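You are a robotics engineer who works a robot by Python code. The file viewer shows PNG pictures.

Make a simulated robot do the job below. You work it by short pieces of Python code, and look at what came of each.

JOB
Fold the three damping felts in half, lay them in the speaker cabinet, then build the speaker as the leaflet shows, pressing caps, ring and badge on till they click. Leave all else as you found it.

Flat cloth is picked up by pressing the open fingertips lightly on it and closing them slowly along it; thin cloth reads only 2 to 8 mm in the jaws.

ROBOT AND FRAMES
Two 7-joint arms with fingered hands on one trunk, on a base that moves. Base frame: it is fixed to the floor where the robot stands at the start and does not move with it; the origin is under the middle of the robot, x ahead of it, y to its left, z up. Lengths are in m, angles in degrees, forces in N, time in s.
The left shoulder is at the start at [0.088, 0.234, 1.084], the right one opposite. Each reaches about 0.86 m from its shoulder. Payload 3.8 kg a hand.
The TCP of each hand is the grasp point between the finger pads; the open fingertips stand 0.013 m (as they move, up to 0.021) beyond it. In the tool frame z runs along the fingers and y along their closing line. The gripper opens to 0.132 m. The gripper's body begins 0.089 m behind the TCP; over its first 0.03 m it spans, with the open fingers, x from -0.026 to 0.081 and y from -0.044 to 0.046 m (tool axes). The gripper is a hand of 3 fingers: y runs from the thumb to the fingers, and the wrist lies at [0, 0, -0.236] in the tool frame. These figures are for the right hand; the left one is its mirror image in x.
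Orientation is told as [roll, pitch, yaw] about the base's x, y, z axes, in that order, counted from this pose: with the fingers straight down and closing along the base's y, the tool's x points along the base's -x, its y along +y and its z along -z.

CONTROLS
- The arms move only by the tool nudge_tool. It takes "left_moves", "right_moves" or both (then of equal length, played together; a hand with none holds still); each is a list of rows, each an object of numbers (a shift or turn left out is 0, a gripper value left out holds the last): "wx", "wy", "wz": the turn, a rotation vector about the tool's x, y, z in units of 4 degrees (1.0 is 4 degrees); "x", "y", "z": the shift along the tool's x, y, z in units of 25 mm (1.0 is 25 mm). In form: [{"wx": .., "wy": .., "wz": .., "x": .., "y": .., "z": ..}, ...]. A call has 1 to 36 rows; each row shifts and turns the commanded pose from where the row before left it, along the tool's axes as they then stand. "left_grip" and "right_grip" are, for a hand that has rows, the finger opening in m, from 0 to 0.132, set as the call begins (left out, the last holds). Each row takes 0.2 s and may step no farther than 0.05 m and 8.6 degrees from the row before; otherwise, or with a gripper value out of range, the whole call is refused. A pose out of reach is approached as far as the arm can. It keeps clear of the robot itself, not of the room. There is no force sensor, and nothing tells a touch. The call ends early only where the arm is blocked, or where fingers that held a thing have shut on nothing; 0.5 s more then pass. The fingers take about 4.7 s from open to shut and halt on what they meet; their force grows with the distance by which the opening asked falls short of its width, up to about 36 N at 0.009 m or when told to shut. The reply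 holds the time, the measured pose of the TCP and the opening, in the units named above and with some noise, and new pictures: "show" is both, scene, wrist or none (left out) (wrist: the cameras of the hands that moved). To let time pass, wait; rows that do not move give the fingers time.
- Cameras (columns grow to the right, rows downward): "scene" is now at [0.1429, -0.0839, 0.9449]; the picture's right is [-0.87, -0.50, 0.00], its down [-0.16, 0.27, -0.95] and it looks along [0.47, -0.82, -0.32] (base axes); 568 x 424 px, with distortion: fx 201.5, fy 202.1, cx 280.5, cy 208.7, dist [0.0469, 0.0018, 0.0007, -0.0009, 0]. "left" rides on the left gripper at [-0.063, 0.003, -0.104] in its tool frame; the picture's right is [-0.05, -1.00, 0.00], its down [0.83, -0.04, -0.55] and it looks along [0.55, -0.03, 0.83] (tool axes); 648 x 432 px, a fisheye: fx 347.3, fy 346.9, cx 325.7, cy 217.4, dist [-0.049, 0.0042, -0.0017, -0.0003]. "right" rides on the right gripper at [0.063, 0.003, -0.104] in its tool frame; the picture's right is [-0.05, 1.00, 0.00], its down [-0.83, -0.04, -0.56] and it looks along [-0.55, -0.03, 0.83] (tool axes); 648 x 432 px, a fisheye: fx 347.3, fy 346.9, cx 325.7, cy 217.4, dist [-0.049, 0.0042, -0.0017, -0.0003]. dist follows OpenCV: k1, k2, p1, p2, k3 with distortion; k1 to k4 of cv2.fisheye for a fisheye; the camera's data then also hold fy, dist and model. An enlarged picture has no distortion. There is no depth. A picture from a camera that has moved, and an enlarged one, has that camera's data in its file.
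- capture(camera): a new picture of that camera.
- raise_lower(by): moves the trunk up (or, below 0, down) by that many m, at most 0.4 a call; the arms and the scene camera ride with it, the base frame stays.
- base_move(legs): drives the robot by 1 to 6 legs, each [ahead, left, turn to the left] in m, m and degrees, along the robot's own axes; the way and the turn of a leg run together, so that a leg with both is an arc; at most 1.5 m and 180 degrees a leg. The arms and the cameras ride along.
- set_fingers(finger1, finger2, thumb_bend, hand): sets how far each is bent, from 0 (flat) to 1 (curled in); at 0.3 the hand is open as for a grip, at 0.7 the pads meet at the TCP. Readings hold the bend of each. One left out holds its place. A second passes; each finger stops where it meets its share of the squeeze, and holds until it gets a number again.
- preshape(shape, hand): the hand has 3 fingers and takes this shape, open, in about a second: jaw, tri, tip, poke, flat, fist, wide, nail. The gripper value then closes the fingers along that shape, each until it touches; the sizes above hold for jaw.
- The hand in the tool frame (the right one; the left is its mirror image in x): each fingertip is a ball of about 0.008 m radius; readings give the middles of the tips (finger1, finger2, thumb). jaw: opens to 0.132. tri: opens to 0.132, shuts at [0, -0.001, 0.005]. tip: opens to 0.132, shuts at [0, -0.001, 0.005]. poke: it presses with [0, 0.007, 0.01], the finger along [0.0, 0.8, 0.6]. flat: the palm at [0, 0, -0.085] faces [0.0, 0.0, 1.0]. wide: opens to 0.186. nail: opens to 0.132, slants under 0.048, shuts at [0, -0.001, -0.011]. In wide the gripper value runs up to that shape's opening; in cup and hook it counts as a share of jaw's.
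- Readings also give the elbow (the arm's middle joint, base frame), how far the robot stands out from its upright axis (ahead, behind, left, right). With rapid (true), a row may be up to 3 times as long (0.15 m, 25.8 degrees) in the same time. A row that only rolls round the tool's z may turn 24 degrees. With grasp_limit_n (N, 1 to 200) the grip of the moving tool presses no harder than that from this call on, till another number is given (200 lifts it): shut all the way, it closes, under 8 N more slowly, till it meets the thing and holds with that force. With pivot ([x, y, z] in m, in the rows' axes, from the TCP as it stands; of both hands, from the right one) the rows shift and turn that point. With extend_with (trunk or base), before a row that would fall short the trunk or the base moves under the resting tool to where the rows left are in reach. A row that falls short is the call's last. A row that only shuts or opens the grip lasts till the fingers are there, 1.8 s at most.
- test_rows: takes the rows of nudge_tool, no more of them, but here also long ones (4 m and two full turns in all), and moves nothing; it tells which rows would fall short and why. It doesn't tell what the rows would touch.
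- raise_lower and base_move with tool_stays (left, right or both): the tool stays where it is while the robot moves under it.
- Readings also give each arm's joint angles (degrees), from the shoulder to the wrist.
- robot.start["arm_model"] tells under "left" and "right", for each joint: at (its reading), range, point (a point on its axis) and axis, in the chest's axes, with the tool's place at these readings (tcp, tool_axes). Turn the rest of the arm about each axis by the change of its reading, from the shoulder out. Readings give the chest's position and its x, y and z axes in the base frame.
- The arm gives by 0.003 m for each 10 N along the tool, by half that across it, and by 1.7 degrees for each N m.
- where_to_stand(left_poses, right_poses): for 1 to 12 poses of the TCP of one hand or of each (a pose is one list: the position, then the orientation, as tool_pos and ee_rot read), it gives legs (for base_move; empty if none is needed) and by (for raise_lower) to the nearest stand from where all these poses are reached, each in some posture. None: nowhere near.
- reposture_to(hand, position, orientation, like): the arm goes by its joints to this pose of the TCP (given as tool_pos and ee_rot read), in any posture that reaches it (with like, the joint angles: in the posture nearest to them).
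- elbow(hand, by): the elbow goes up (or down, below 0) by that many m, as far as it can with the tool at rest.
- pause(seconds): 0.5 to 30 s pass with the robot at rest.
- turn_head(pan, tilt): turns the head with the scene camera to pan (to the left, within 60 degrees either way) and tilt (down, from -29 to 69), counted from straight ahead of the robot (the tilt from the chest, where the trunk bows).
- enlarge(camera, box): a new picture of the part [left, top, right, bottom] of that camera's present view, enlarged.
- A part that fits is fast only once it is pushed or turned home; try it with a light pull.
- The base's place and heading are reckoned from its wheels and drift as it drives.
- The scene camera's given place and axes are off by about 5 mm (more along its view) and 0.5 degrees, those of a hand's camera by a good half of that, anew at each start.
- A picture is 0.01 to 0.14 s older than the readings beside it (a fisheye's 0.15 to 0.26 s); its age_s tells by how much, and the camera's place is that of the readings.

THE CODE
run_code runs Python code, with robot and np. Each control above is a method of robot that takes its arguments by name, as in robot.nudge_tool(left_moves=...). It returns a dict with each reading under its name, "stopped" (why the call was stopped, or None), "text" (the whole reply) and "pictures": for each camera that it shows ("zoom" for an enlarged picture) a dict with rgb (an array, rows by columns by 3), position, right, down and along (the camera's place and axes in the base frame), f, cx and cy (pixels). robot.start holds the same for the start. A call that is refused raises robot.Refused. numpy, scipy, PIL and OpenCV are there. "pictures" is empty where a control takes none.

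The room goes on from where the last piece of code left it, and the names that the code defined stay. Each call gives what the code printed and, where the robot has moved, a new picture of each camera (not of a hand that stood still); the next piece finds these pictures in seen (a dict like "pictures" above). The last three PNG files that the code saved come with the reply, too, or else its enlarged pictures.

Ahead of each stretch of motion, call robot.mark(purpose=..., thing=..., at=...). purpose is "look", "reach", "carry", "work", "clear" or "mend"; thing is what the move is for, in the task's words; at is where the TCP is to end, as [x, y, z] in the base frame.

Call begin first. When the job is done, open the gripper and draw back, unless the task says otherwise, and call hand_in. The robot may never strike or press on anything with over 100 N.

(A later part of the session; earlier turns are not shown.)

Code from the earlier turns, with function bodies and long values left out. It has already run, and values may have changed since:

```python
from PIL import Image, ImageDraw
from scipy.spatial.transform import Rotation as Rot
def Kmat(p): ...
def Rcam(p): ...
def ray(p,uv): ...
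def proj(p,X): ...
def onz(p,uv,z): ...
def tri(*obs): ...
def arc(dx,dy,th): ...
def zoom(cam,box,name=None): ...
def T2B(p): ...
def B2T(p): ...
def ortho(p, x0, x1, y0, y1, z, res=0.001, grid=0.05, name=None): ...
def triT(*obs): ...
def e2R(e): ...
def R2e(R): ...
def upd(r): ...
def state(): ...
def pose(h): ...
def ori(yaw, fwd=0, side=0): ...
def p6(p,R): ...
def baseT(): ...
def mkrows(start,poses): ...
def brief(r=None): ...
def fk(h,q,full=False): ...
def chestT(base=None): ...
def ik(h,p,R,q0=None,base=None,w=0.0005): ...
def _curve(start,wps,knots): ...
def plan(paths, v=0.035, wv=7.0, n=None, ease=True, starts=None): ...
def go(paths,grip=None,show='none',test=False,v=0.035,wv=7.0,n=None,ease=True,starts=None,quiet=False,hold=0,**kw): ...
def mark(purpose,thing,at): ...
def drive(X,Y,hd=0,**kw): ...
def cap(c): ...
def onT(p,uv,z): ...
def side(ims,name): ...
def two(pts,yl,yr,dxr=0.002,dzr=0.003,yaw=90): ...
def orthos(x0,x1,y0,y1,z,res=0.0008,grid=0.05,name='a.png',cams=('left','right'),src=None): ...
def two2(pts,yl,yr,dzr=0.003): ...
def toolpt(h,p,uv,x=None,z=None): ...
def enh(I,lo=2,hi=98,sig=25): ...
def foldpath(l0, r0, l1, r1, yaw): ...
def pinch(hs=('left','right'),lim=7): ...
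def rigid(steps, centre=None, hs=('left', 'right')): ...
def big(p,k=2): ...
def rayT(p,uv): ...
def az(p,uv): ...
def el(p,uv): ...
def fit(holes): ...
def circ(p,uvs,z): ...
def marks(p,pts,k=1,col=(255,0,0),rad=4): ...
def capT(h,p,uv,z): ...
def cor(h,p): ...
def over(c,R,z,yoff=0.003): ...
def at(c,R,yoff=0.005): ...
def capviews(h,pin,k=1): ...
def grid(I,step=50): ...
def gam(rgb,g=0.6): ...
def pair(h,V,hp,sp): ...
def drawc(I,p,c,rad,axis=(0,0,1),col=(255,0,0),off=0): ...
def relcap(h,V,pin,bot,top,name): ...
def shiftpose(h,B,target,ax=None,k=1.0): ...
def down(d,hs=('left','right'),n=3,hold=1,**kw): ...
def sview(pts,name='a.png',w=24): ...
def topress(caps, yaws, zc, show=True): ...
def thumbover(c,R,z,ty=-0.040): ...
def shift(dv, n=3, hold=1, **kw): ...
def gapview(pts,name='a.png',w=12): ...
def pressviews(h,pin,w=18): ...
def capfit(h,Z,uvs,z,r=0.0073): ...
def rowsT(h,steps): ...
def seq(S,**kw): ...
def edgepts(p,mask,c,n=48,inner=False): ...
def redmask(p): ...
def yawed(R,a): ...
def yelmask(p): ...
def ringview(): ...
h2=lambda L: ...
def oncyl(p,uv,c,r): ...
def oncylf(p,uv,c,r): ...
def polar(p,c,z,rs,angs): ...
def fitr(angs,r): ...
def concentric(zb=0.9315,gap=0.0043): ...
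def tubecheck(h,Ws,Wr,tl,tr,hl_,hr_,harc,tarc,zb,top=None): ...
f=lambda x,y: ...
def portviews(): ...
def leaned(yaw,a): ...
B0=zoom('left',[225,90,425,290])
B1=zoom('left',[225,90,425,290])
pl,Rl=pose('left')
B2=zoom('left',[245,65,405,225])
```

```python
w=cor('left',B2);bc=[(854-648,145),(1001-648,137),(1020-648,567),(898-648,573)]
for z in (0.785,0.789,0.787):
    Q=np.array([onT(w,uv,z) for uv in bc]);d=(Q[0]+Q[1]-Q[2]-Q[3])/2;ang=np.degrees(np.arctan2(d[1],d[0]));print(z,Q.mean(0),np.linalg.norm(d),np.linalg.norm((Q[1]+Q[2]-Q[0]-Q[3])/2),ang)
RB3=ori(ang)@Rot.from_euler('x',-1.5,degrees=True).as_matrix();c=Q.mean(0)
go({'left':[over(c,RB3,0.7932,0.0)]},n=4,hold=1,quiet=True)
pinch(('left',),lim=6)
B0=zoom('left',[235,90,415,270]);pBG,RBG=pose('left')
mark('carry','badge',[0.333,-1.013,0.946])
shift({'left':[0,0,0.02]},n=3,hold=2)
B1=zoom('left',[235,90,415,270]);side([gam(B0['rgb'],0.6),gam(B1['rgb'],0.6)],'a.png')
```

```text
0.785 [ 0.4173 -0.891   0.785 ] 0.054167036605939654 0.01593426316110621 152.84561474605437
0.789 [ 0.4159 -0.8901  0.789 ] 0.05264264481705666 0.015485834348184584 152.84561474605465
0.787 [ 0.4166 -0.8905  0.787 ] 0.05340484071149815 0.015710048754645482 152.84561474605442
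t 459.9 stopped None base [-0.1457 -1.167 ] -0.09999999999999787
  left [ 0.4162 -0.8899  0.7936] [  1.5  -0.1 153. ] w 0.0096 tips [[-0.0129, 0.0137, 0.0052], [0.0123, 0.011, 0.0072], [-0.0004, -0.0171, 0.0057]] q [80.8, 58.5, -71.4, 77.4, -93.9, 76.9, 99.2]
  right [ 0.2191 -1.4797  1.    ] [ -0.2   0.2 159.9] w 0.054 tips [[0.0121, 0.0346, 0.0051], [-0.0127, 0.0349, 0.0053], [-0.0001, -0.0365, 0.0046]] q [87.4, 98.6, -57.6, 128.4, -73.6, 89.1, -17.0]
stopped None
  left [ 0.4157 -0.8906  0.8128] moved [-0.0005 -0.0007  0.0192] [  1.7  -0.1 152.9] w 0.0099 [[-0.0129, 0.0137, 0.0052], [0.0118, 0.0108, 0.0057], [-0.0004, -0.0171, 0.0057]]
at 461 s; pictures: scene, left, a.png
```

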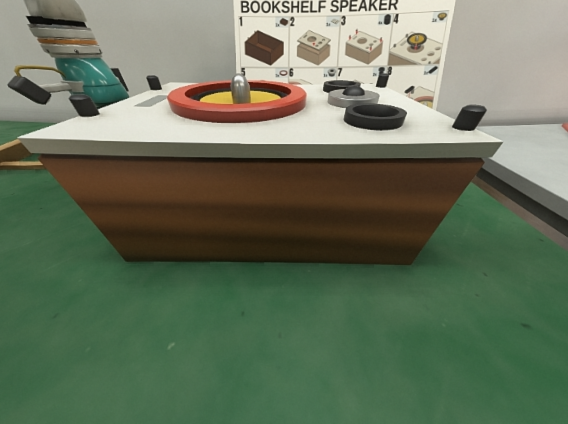

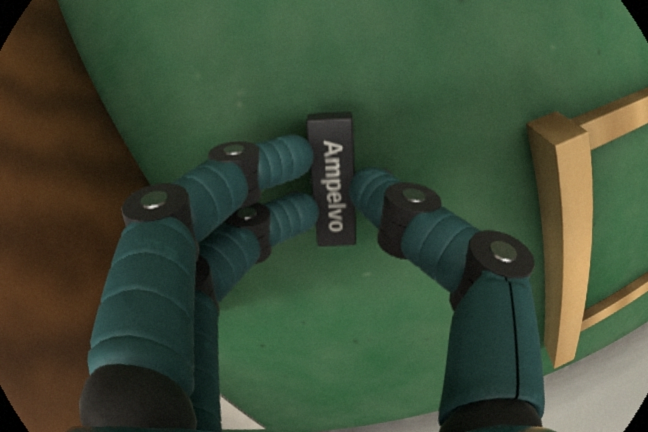

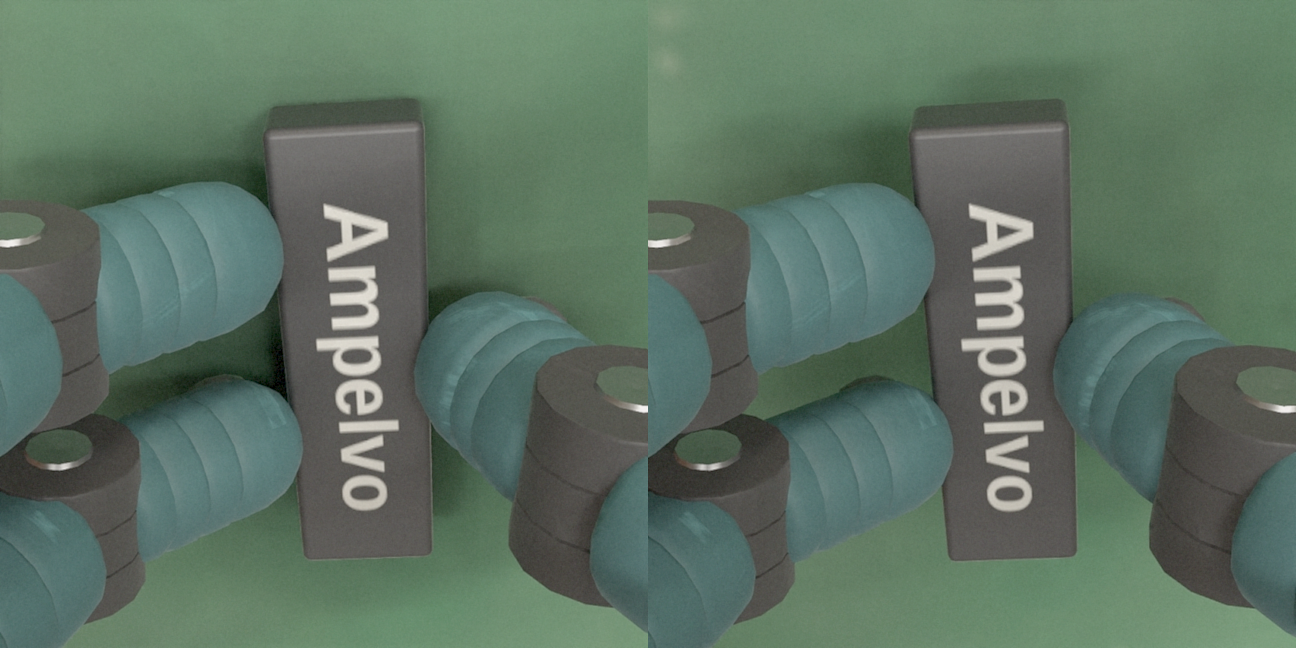

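```python
w=cor('left',B0);bc=[(265,130),(424,122),(432,556),(305,560)]
Q=np.array([onT(w,uv,0.787) for uv in bc]);d=(Q[0]+Q[1]-Q[2]-Q[3])/2;angB=np.degrees(np.arctan2(d[1],d[0]));BOFF=RBG.T@(Q.mean(0)-[0,0,0.008]-pBG);print(Q.mean(0),angB,BOFF)
pl,Rl=pose('left')
RS=yawed(RBG,-angB-1.0)
P={'left':[([0.413,-0.89,0.87],yawed(RBG,-25)),([0.40,-0.895,0.95],yawed(RBG,-75)),([0.365,-0.94,0.985],yawed(RBG,-125)),([0.338,-0.98,0.982],RS),([0.334,-0.992,0.975],RS)]}
t=go(P,test=True,wv=8)
if 'every row' in t['text']:
    go(P,wv=8,hold=2)
    Bl=zoom('left',[270,75,470,275]);Bs=zoom('scene',[115,45,195,115]);side([gam(Bl['rgb'],0.8),gam(Bs['rgb'],0.8)],'a.png')
```

```text
[ 0.4178 -0.8867  0.787 ] 159.60307650900688 [ 0.     -0.0039  0.0145]
22 rows: every row is in reach
left fingertips at the last pose, as now bent (base frame): [[0.396, -1.47, 0.97], [0.373, -1.462, 0.97], [0.371, -1.492, 0.97]]
t 465.9 stopped None base [-0.1457 -1.167 ] -0.09999999999999787
  left [ 0.3339 -0.9925  0.9749] [ 1.4  0.  -7.9] w 0.0099 tips [[-0.0129, 0.0137, 0.0052], [0.0118, 0.0108, 0.0057], [-0.0004, -0.0171, 0.0057]] q [97.0, 62.1, -64.4, 104.6, -85.1, 96.3, -33.5]
  right [ 0.2194 -1.4797  1.0002] [ -0.2   0.3 159.9] w 0.054 tips [[0.0121, 0.0346, 0.0051], [-0.0127, 0.0349, 0.0053], [-0.0001, -0.0365, 0.0046]] q [87.5, 98.7, -57.6, 128.4, -73.5, 89.2, -17.0]
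at 466 s; pictures: scene, left, a.png
```

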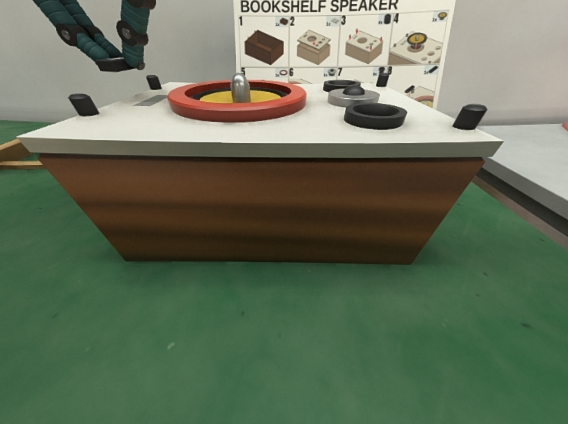

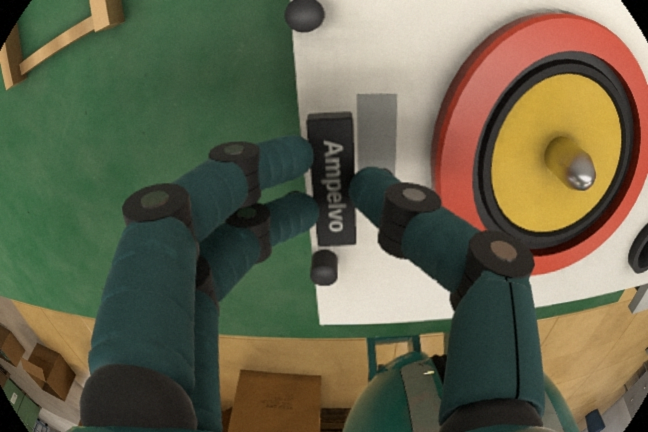

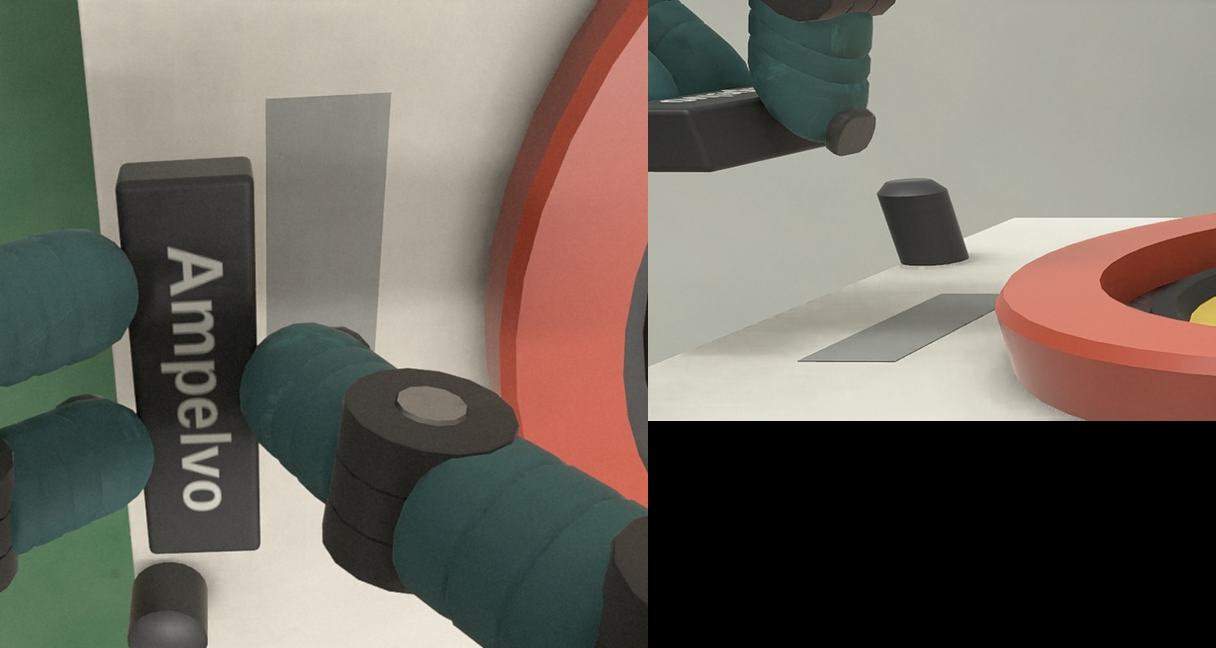

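```python
w=cor('left',Bl);pl,Rl=pose('left')
for z in (0.930,0.9315,0.933):
    A,B_,C,D_=[onT(w,uv,z) for uv in ((266,98),(391,92),(375,345),(267,330))];d=(A-D_)/np.linalg.norm(A-D_)+(B_-C)/np.linalg.norm(B_-C)
    print(z,'far mid',(A+B_)/2,'width',np.linalg.norm(A-B_).round(4),'dir',np.degrees(np.arctan2(d[1],d[0])).round(2),'ring edge',onT(w,(485,295),z))
bz=(pl+Rl@BOFF);Q=np.array([onT(w,uv,bz[2]+0.008) for uv in ((117,181),(254,174),(260,549),(149,554))]);d=(Q[0]+Q[1]-Q[2]-Q[3])/2
print('badge',Q.mean(0),bz,np.linalg.norm(d),np.degrees(np.arctan2(d[1],d[0])))
f=lambda uv:(uv[0]-648,uv[1])
o,v=rayT(Bs,f((941,294)));A=onT(w,(266,98),0.9315);t_=np.linalg.norm(A[:2]-o[:2])/np.linalg.norm(v[:2]);print('scene far corner',o+v*t_,A)
S=dict(Bs);S['position']=T2B(o+(A-(o+v*t_)))
print([onT(S,f(uv),0.9315) for uv in ((798,361),(896,361),(941,294))])
```

```text
0.93 far mid [ 0.3575 -1.0159  0.93  ] width 0.018 dir -1.7 ring edge [ 0.3244 -1.0411  0.93  ]
0.9315 far mid [ 0.3579 -1.0157  0.9315] width 0.0178 dir -1.7 ring edge [ 0.3251 -1.0406  0.9315]
0.933 far mid [ 0.3582 -1.0156  0.933 ] width 0.0176 dir -1.7 ring edge [ 0.3257 -1.0402  0.933 ]
badge [ 0.3321 -0.9949  0.9683] [ 0.3334 -0.996   0.9603] 0.05387226640517608 -1.6175358771365564
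scene far corner [ 0.3563 -1.0032  0.9325] [ 0.3582 -1.0068  0.9315]
[array([ 0.3028, -1.0055,  0.9315]), array([ 0.3029, -1.0237,  0.9315]), array([ 0.3582, -1.0068,  0.9315])]
at 466 s; pictures: none, as the robot has not moved
```

```python
pl,Rl=pose('left');tg=pl+[-0.002,-0.0197,-0.0238]
go({'left':[(pl+[-0.002,-0.0195,-0.008],Rl),(tg,Rl)]},n=6,hold=2)
def badgeviews():
    Bl=zoom('left',[255,90,415,250]);Bs=zoom('scene',[122,74,182,119]);side([gam(Bl['rgb'],0.8),gam(Bs['rgb'],0.8)],'a.png');return Bl,Bs
Bl,Bs=badgeviews()
```

```text
t 467.6 stopped None base [-0.1457 -1.167 ] -0.09999999999999787
  left [ 0.3326 -1.0123  0.9512] [ 1.3  0.  -7.9] w 0.0105 tips [[-0.0116, 0.0125, 0.005], [0.012, 0.0111, 0.0061], [-0.0004, -0.0171, 0.0057]] q [95.6, 58.7, -65.8, 104.6, -87.6, 94.5, -30.9]
  right [ 0.2194 -1.48    1.    ] [ -0.2   0.2 159.9] w 0.054 tips [[0.0121, 0.0346, 0.0051], [-0.0127, 0.0349, 0.0053], [-0.0001, -0.0365, 0.0046]] q [87.5, 98.7, -57.6, 128.4, -73.6, 89.1, -17.0]
at 468 s; pictures: scene, left, a.png
```

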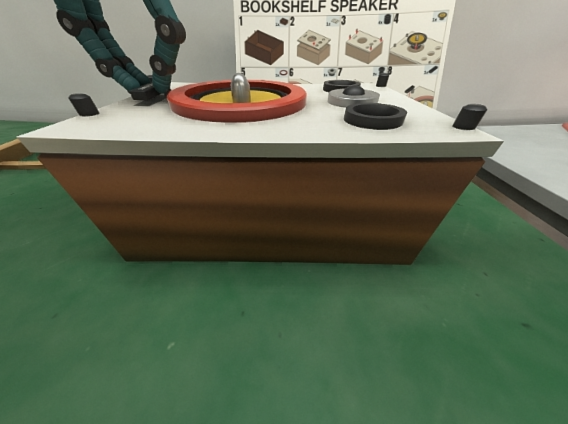

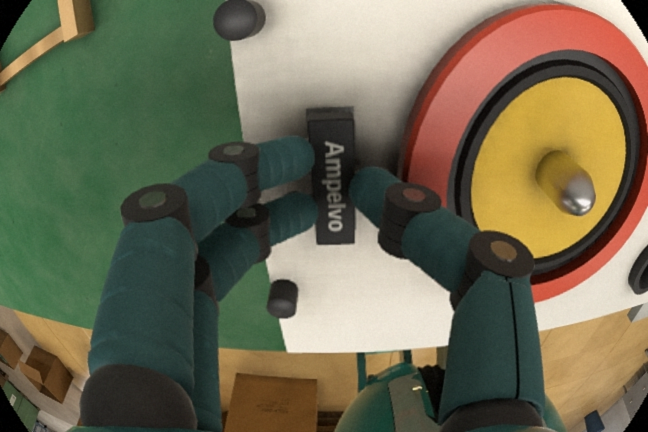

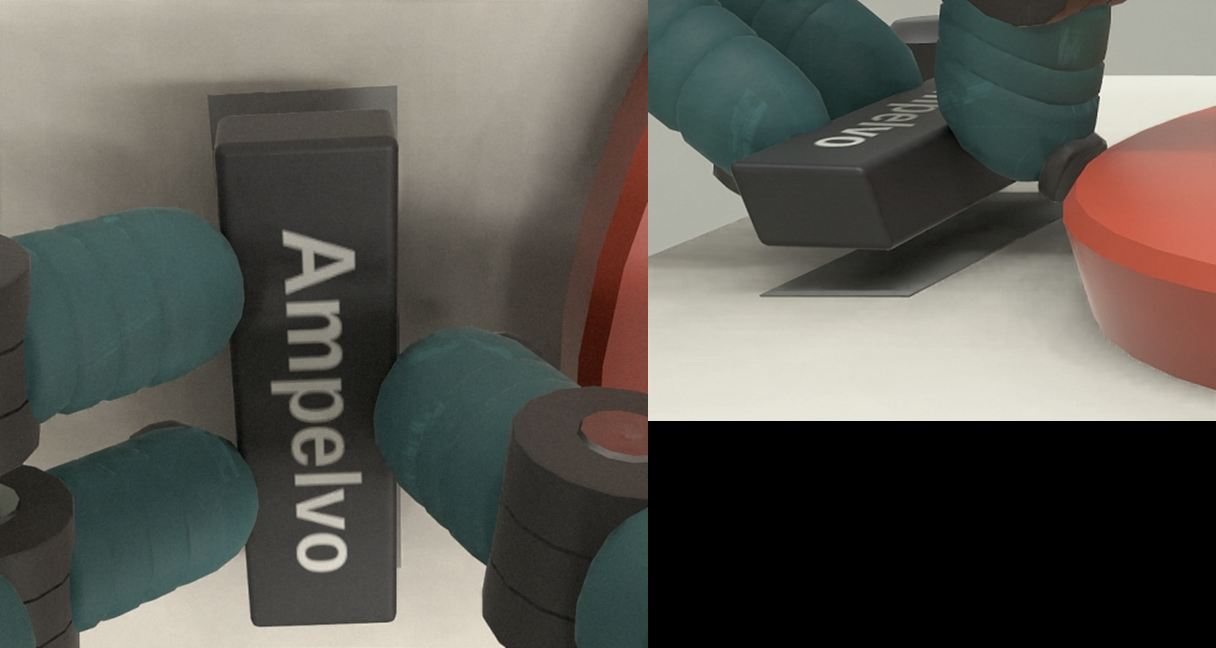

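```python
w=cor('left',Bl);pl,Rl=pose('left');zb=0.9315
A,B_,C=[onT(w,uv,zb) for uv in ((207,95),(398,85),(401,567))];Fc=(A+C)/2;print('field',Fc,np.linalg.norm(A-B_),np.linalg.norm(B_-C),np.degrees(np.arctan2(*(B_-C)[1::-1])))
for zt in (0.9435,0.9445,0.9455):
    Q=np.array([onT(w,uv,zt) for uv in ((216,150),(397,143),(397,622),(251,627))]);d=(Q[0]+Q[1]-Q[2]-Q[3])/2
    print(zt,'badge',Q.mean(0),round(np.linalg.norm(d),4),round(np.degrees(np.arctan2(d[1],d[0])),2),'need',(Fc-Q.mean(0))[:2])
f=lambda uv:(uv[0]-648,uv[1]);D=0.30
print('scene need left',((az(Bs,f((760,296)))+az(Bs,f((912,296))))/2-(az(Bs,f((761,244)))+az(Bs,f((893,249))))/2)*D,'gap',(lambda a,b:(a[2]/np.linalg.norm(a[:2])-b[2]/np.linalg.norm(b[:2]))*D)(rayT(Bs,f((827,247)))[1],rayT(Bs,f((836,296)))[1]))
```

```text
field [ 0.3303 -1.0147  0.9315] 0.01801364368416712 0.05569905696206288 -1.7813839492228083
0.9435 badge [ 0.3301 -1.0149  0.9435] 0.0529 -2.29 need [0.0002 0.0002]
0.9445 badge [ 0.3307 -1.0149  0.9445] 0.0524 -2.29 need [-0.0004  0.0002]
0.9455 badge [ 0.3312 -1.015   0.9455] 0.052 -2.29 need [-0.0009  0.0003]
scene need left 0.0010562198316452442 gap 0.005341848538524305
at 468 s; pictures: none, as the robot has not moved
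```

```python
seq({'left':[([-0.0007,0.0005,-0.0045],3),([0,0,0],2)]})
Bl,Bs=badgeviews()
```

```text
stopped None
  left [ 0.3321 -1.0116  0.9468] short [0.0002 0.0002 0.0001] [ 1.3  0.  -7.9] w 0.0099 [[-0.0116, 0.0125, 0.005], [0.012, 0.0111, 0.0061], [-0.0004, -0.0171, 0.0057]]
at 469 s; pictures: scene, left, a.png
```

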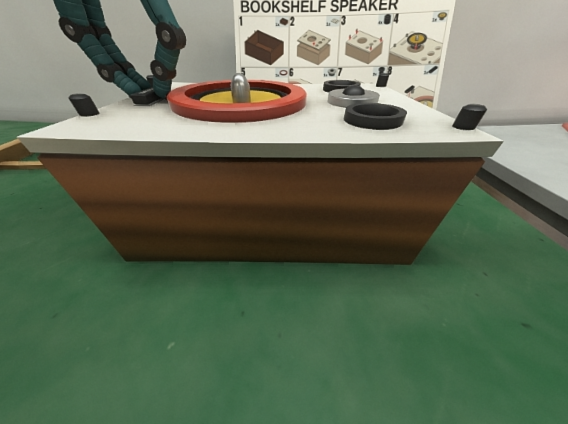

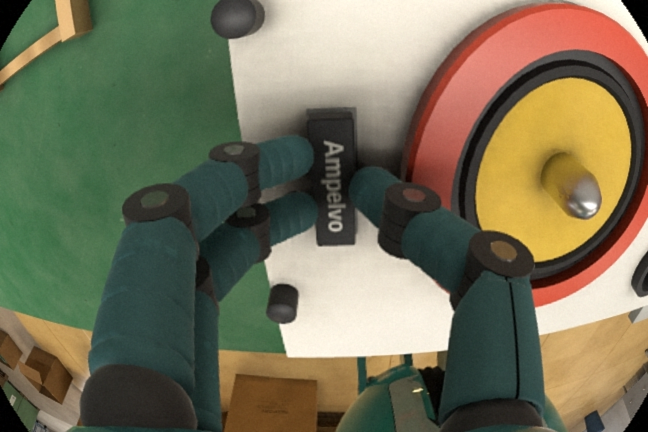

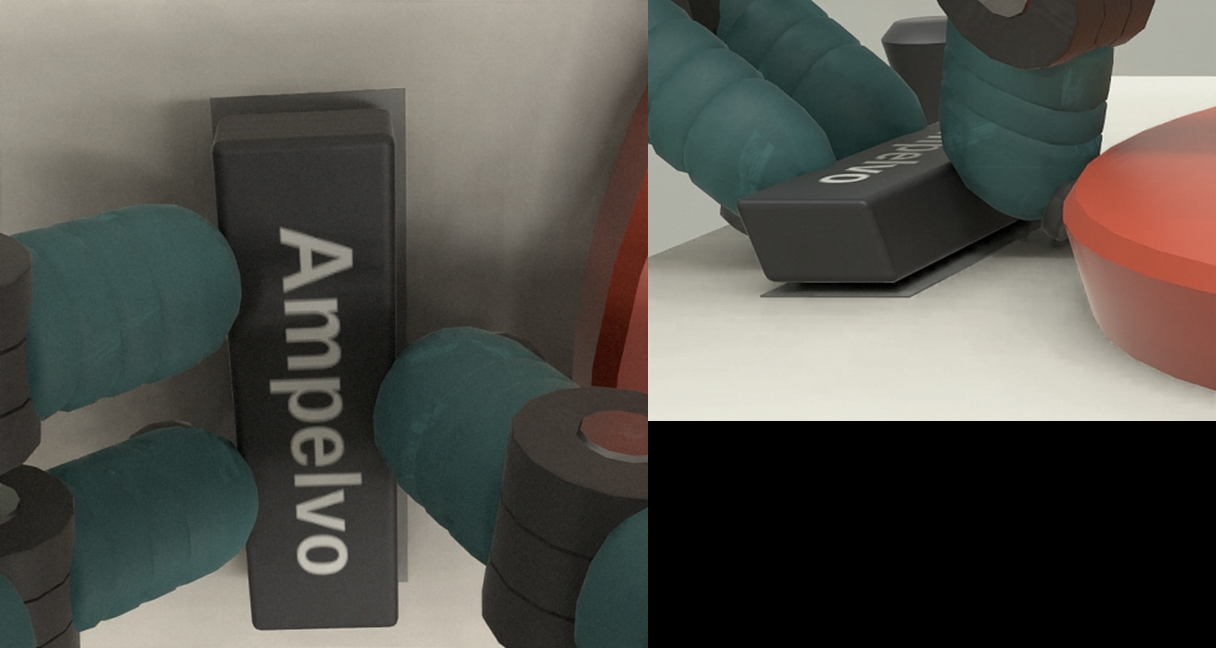

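```python
mark('work','badge',[0.3303,-0.968,0.953])
seq({'left':[([0,0.0008,0],1),([0,0,0],1)]},left_grip=0.016,grasp_limit_n=200)
seq({'left':[([0,0.0005,0.018],3)]})
YB=ori(0);PB=thumbover(Fc,YB,0.9595,-0.0455)
go({'left':[(PB[0]+[0,-0.012,0.004],ori(-3)),PB]},n=6,hold=2,grip=0.064)
Bl=zoom('left',[350,90,490,230]);Bs=zoom('scene',[122,68,182,113]);side([gam(Bl['rgb'],0.8),gam(Bs['rgb'],0.8)],'a.png')
```

```text
stopped None
  left [ 0.332  -1.0105  0.9467] short [-0.0001  0.0003 -0.0001] [ 1.3  0.  -7.9] w 0.0162 [[-0.0121, 0.0157, 0.0048], [0.0117, 0.0135, 0.0055], [-0.0001, -0.02, 0.0037]]
stopped None
  left [ 0.3318 -1.0096  0.9645] short [-0.0002  0.0004 -0.0002] [ 1.3 -0.1 -7.9] w 0.0156 [[-0.0121, 0.0157, 0.0048], [0.0116, 0.0161, 0.0062], [-0.0004, -0.0184, 0.0039]]
t 472.6 stopped None base [-0.1457 -1.167 ] -0.09999999999999787
  left [ 0.3302 -0.9697  0.9598] [ 0.1 -0.1  0.3] w 0.0633 tips [[-0.0121, 0.0394, 0.005], [0.012, 0.0399, 0.0061], [0.0007, -0.0405, 0.0043]] q [93.3, 66.0, -63.6, 106.7, -85.7, 93.9, -27.8]
  right [ 0.2196 -1.4799  1.    ] [ -0.2   0.2 159.9] w 0.054 tips [[0.0121, 0.0346, 0.0051], [-0.0127, 0.0349, 0.0053], [-0.0001, -0.0365, 0.0046]] q [87.5, 98.7, -57.6, 128.4, -73.6, 89.1, -17.0]
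at 473 s; pictures: scene, left, a.png
```

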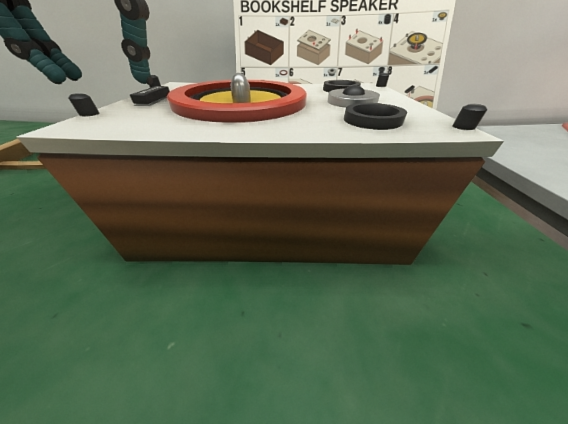

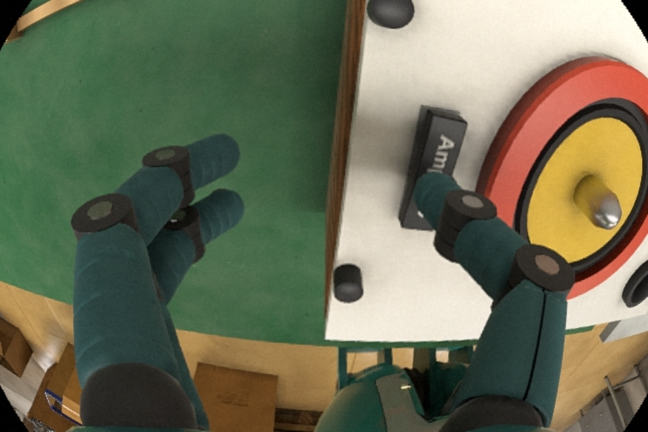

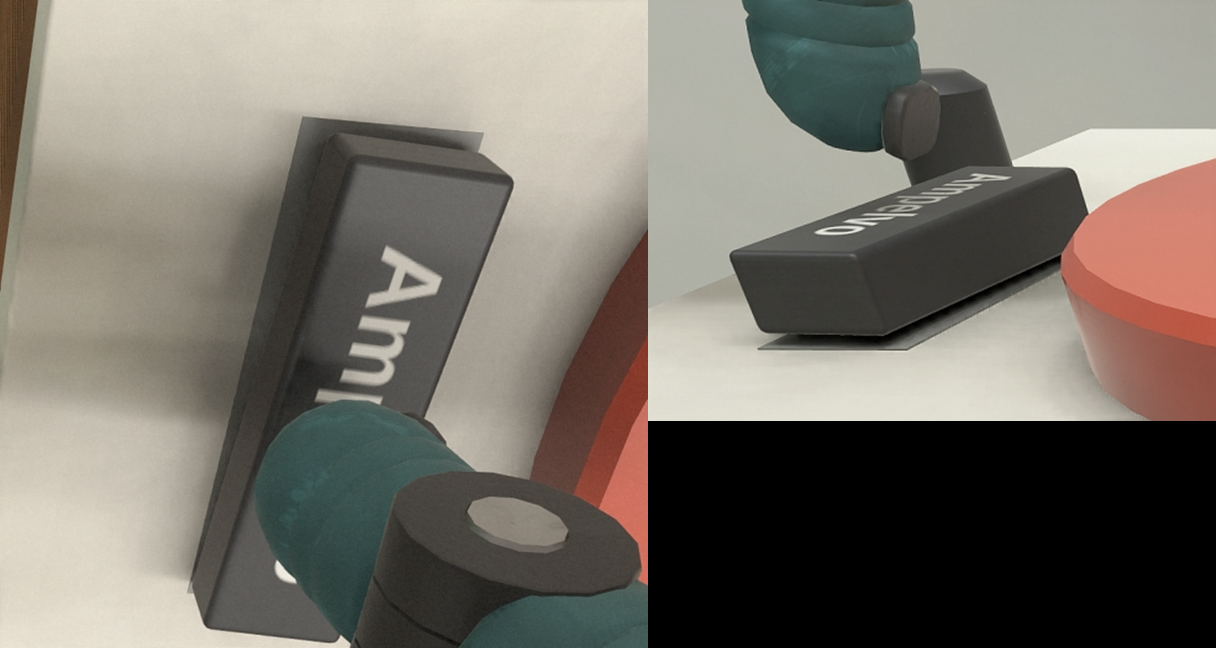

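```python
seq({'left':[([0,0,-0.0048],2),([0,0.005,-0.0165],6),([0,0,0],1)]})
Bl=zoom('left',[350,90,490,230]);Bs=zoom('scene',[122,68,182,113]);side([gam(Bl['rgb'],0.8),gam(Bs['rgb'],0.8)],'a.png')
```

```text
stopped None
  left [ 0.3305 -0.9678  0.9504] short [ 0.0003 -0.0031  0.0119] [-2.2 -0.6 -0. ] w 0.0645 [[-0.0121, 0.0394, 0.005], [0.012, 0.0399, 0.0061], [-0.0003, -0.0425, 0.0041]]
at 475 s; pictures: scene, left, a.png
```

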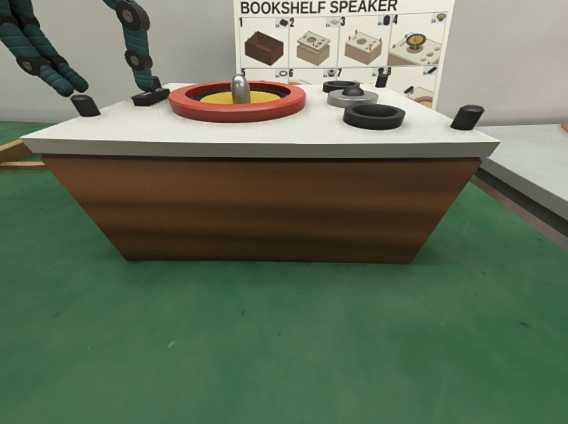

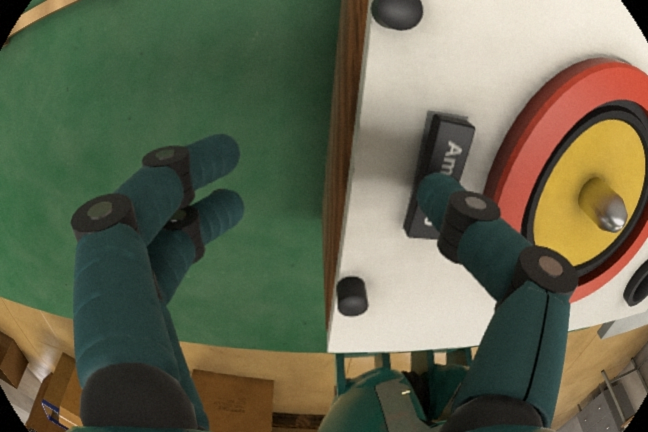

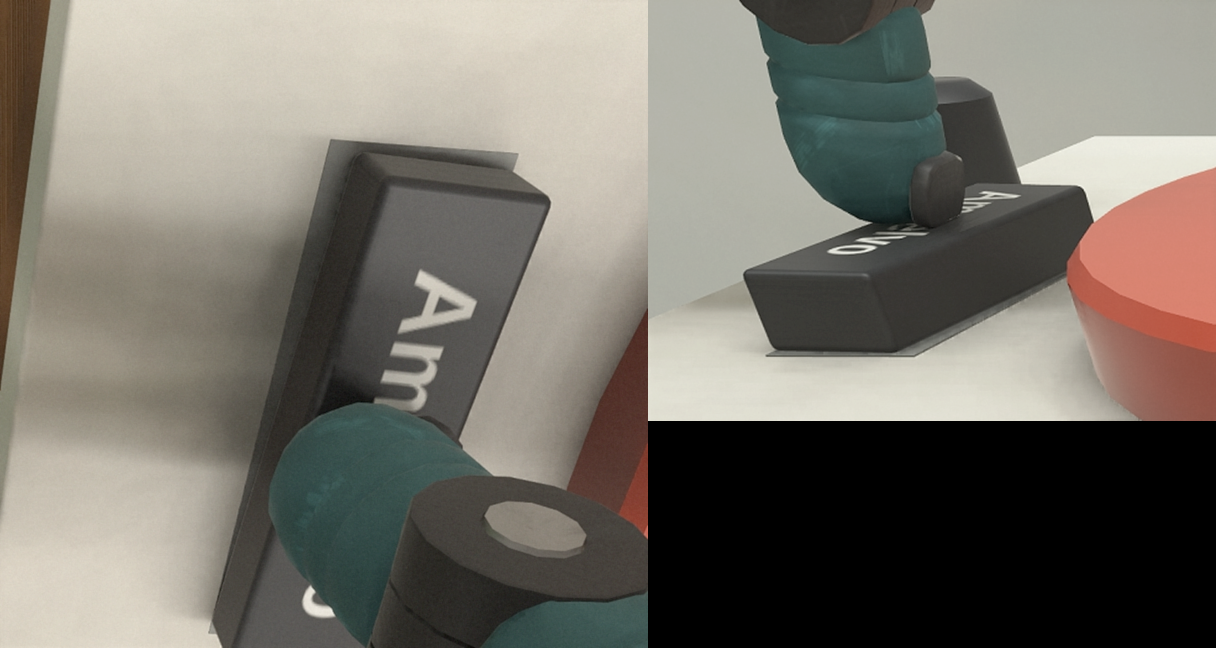

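```python
seq({'left':[([0,-0.004,0.022],3),([0,0,0],1)]})
Bl=zoom('left',[350,90,490,230]);Bs=zoom('scene',[122,68,182,113]);side([gam(Bl['rgb'],0.8),gam(Bs['rgb'],0.8)],'a.png')
```

```text
stopped None
  left [ 0.3304 -0.9695  0.9607] short [-0.      0.0023 -0.0117] [ 0.2 -0.2  0.3] w 0.063 [[-0.0121, 0.0394, 0.005], [0.012, 0.0399, 0.0061], [0.0005, -0.0399, 0.004]]
at 476 s; pictures: scene, left, a.png
```

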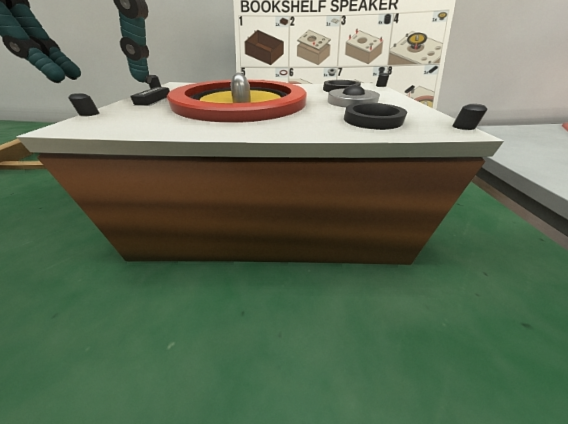

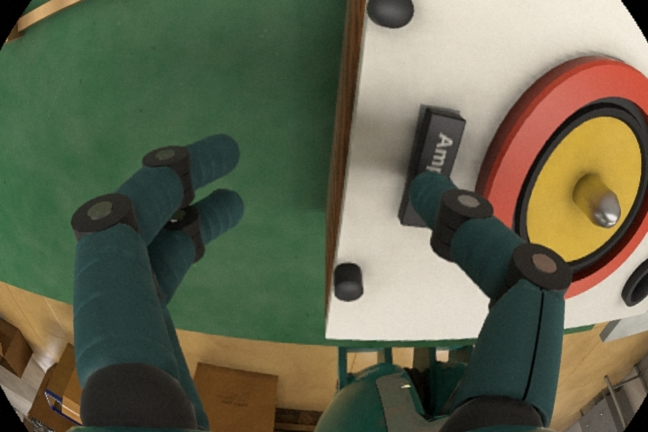

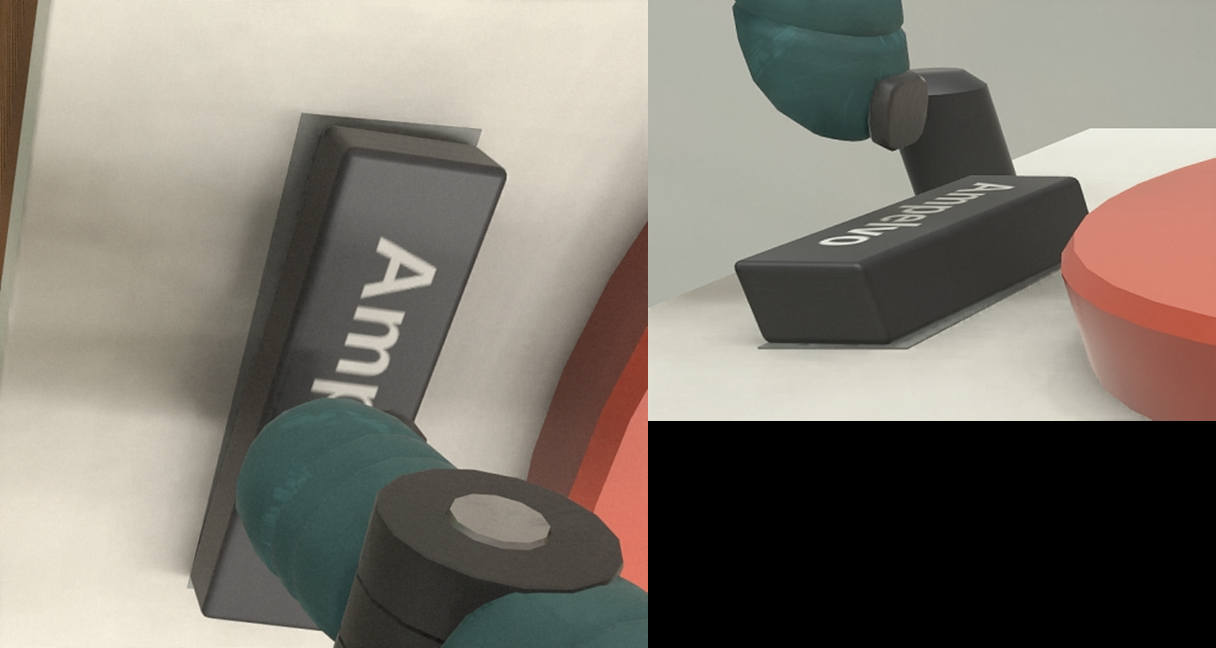

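```python
mark('work','badge',[0.3303,-1.0125,0.947])
YB=ori(-1.7)
go({'left':[([0.3303,-1.0122,0.962],YB)]},n=7,hold=2,grip=0.018,quiet=True)
go({'left':[([0.3303,-1.0122,0.9462],YB)]},n=4,hold=0)
pinch(('left',),lim=2)
Bs0=zoom('scene',[122,68,182,113])
shift({'left':[0,0,0.004]},n=2,hold=0)
Bs=zoom('scene',[122,68,182,113]);side([gam(Bs0['rgb'],0.8),gam(Bs['rgb'],0.8)],'a.png')
```

```text
t 479.1 stopped None base [-0.1457 -1.167 ] -0.09999999999999787
  left [ 0.3303 -1.012   0.9462] [-0.3  0.1 -1.8] w 0.0186 tips [[-0.0126, 0.0169, 0.0051], [0.0119, 0.0163, 0.0044], [0.0003, -0.0185, 0.0048]] q [94.4, 59.6, -65.5, 105.2, -87.3, 92.8, -25.4]
  right [ 0.2195 -1.48    1.    ] [ -0.2   0.2 159.9] w 0.054 tips [[0.0121, 0.0346, 0.0051], [-0.0127, 0.0349, 0.0053], [-0.0001, -0.0365, 0.0046]] q [87.4, 98.6, -57.7, 128.4, -73.6, 89.1, -17.0]
t 480.0 stopped None base [-0.1457 -1.167 ] -0.09999999999999787
  left [ 0.3303 -1.0122  0.9465] [-0.3  0.1 -1.8] w 0.012 tips [[-0.012, 0.0135, 0.0052], [0.0124, 0.0127, 0.006], [-0.0001, -0.0166, 0.0042]] q [94.4, 59.6, -65.5, 105.2, -87.3, 92.8, -25.4]
  right [ 0.2195 -1.4801  0.9999] [ -0.2   0.2 159.9] w 0.054 tips [[0.0121, 0.0346, 0.0051], [-0.0127, 0.0349, 0.0053], [-0.0001, -0.0365, 0.0046]] q [87.4, 98.6, -57.7, 128.4, -73.7, 89.1, -17.0]
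stopped None
  left [ 0.3302 -1.0124  0.9502] moved [-0.0001 -0.0001  0.0037] [-0.3  0.1 -1.8] w 0.0108 [[-0.0121, 0.0129, 0.0048], [0.011, 0.0127, 0.0048], [-0.0001, -0.0138, 0.0039]]
at 481 s; pictures: scene, left, a.png
```

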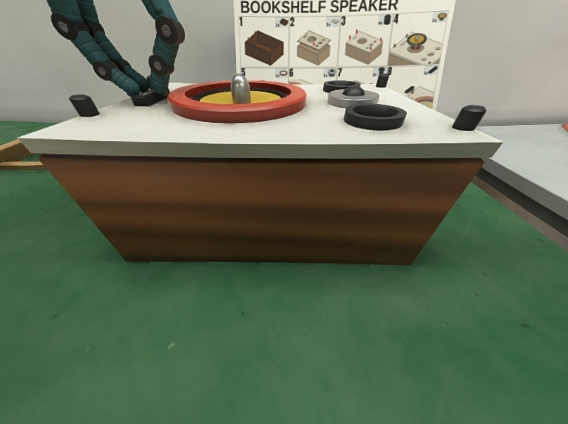

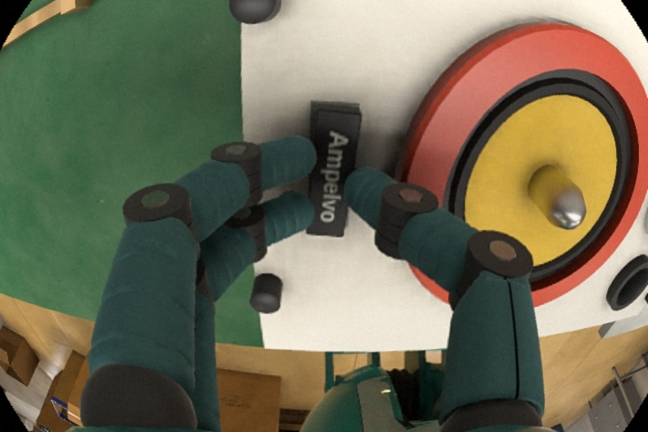

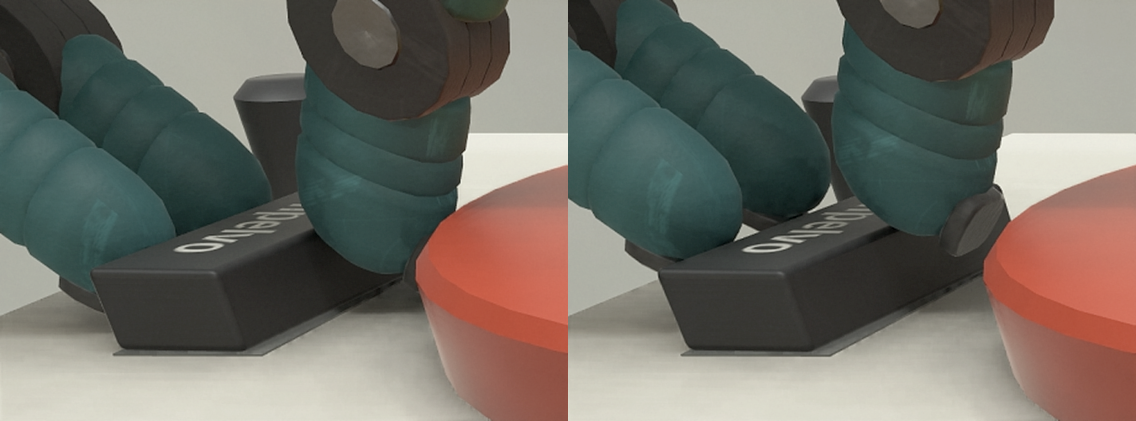

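```python
mark('clear','badge',[0.24,-0.88,1.06])
pl,Rl=pose('left')
go({'left':[(pl+[0,0.001,0.022],Rl)]},n=2,grip=0.017,grasp_limit_n=200,quiet=True)
P={'left':[([0.31,-0.98,1.02],ori(5)),([0.25,-0.88,1.06],ori(20))]}
t=go(P,test=True)
if 'every row' in t['text']: go(P,grip=0.08,hold=1)
s=cap('scene');big(s,2).save('s.png')
side([gam(zoom('scene',b)['rgb'],0.7) for b in ([55,80,115,125],[135,65,175,95],[365,62,405,92],[440,92,500,137])],'a.png')
side([gam(zoom('scene',b)['rgb'],0.7) for b in ([160,60,315,176],[315,65,415,140])],'b.png')
```

```text
7 rows: every row is in reach
left fingertips at the last pose, as now bent (base frame): [[0.347, -1.327, 1.056], [0.323, -1.328, 1.056], [0.336, -1.36, 1.057]]
t 483.6 stopped None base [-0.1457 -1.167 ] -0.09999999999999787
  left [ 0.2487 -0.8803  1.0607] [ 0.  -0.2 20.1] w 0.0777 tips [[-0.0127, 0.0471, 0.0054], [0.0127, 0.0482, 0.0056], [-0.0005, -0.0495, 0.0038]] q [97.8, 89.5, -56.4, 119.4, -69.5, 99.8, -13.6]
  right [ 0.2194 -1.48    1.    ] [ -0.2   0.2 159.9] w 0.054 tips [[0.0121, 0.0346, 0.0051], [-0.0127, 0.0349, 0.0053], [-0.0001, -0.0365, 0.0046]] q [87.4, 98.6, -57.6, 128.4, -73.6, 89.1, -17.0]
at 484 s; pictures: scene, left, s.png, b.png
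```

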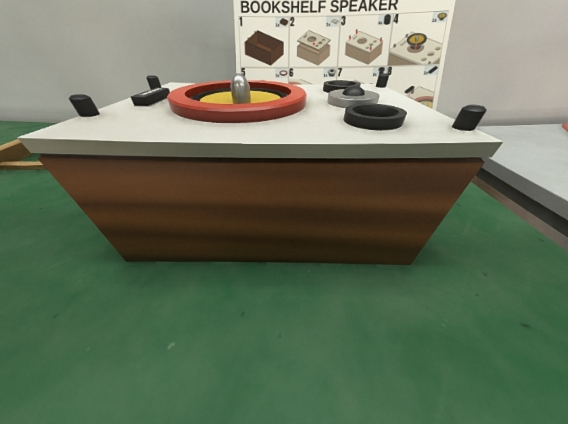

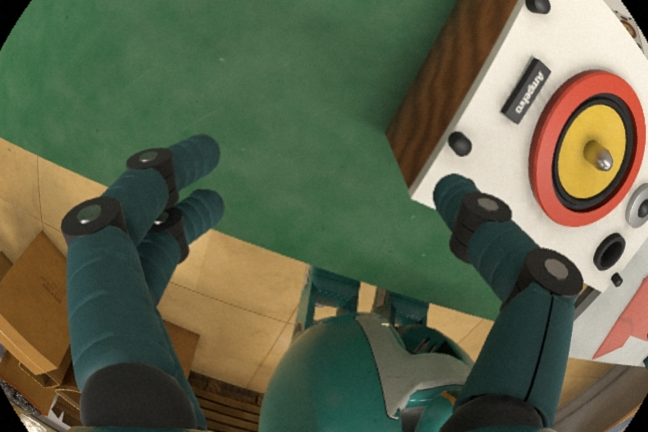

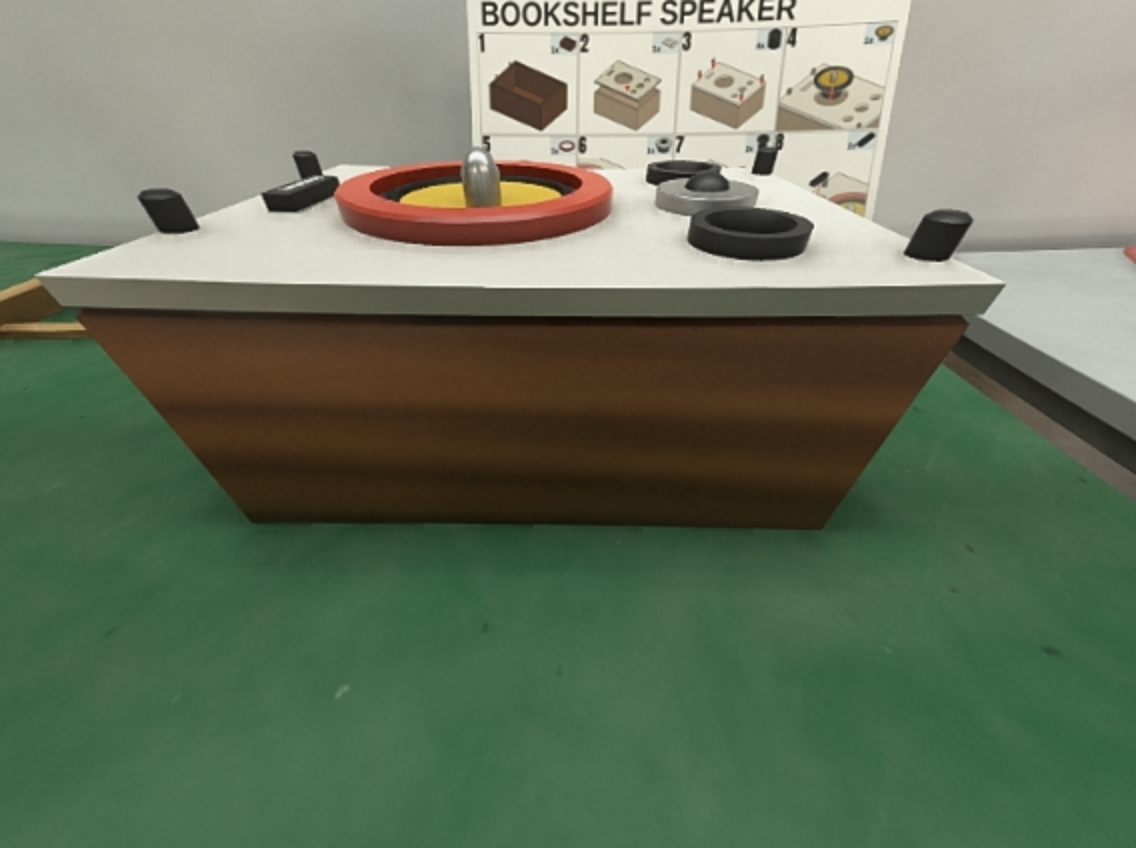

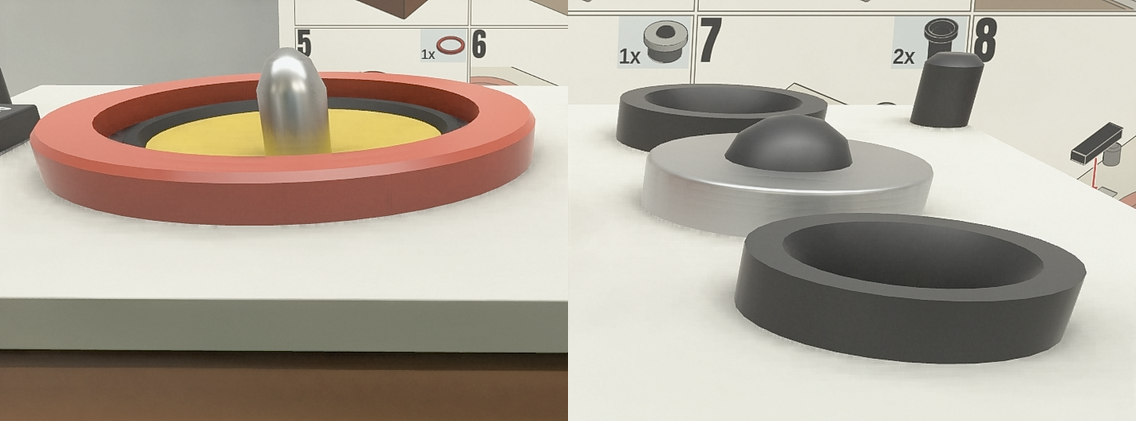

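```python
A=[gam(zoom('scene',b)['rgb'],0.7) for b in ([55,80,115,125],[135,65,175,95],[365,62,405,92],[440,92,500,137])]
o=Image.new('RGB',(1136,842))
for i,a in enumerate(A): o.paste(Image.fromarray(a),((i%2)*568,(i//2)*421))
o.save('caps.png')
side([gam(zoom('scene',b)['rgb'],0.5) for b in ([10,125,70,170],[455,132,515,177])],'edge.png')
side([gam(zoom('left',[380,60,500,210])['rgb'],0.7),gam(zoom('right',[40,90,190,270])['rgb'],0.7)],'hands.png')
```

```text
at 484 s; pictures: caps.png, edge.png, hands.png
```

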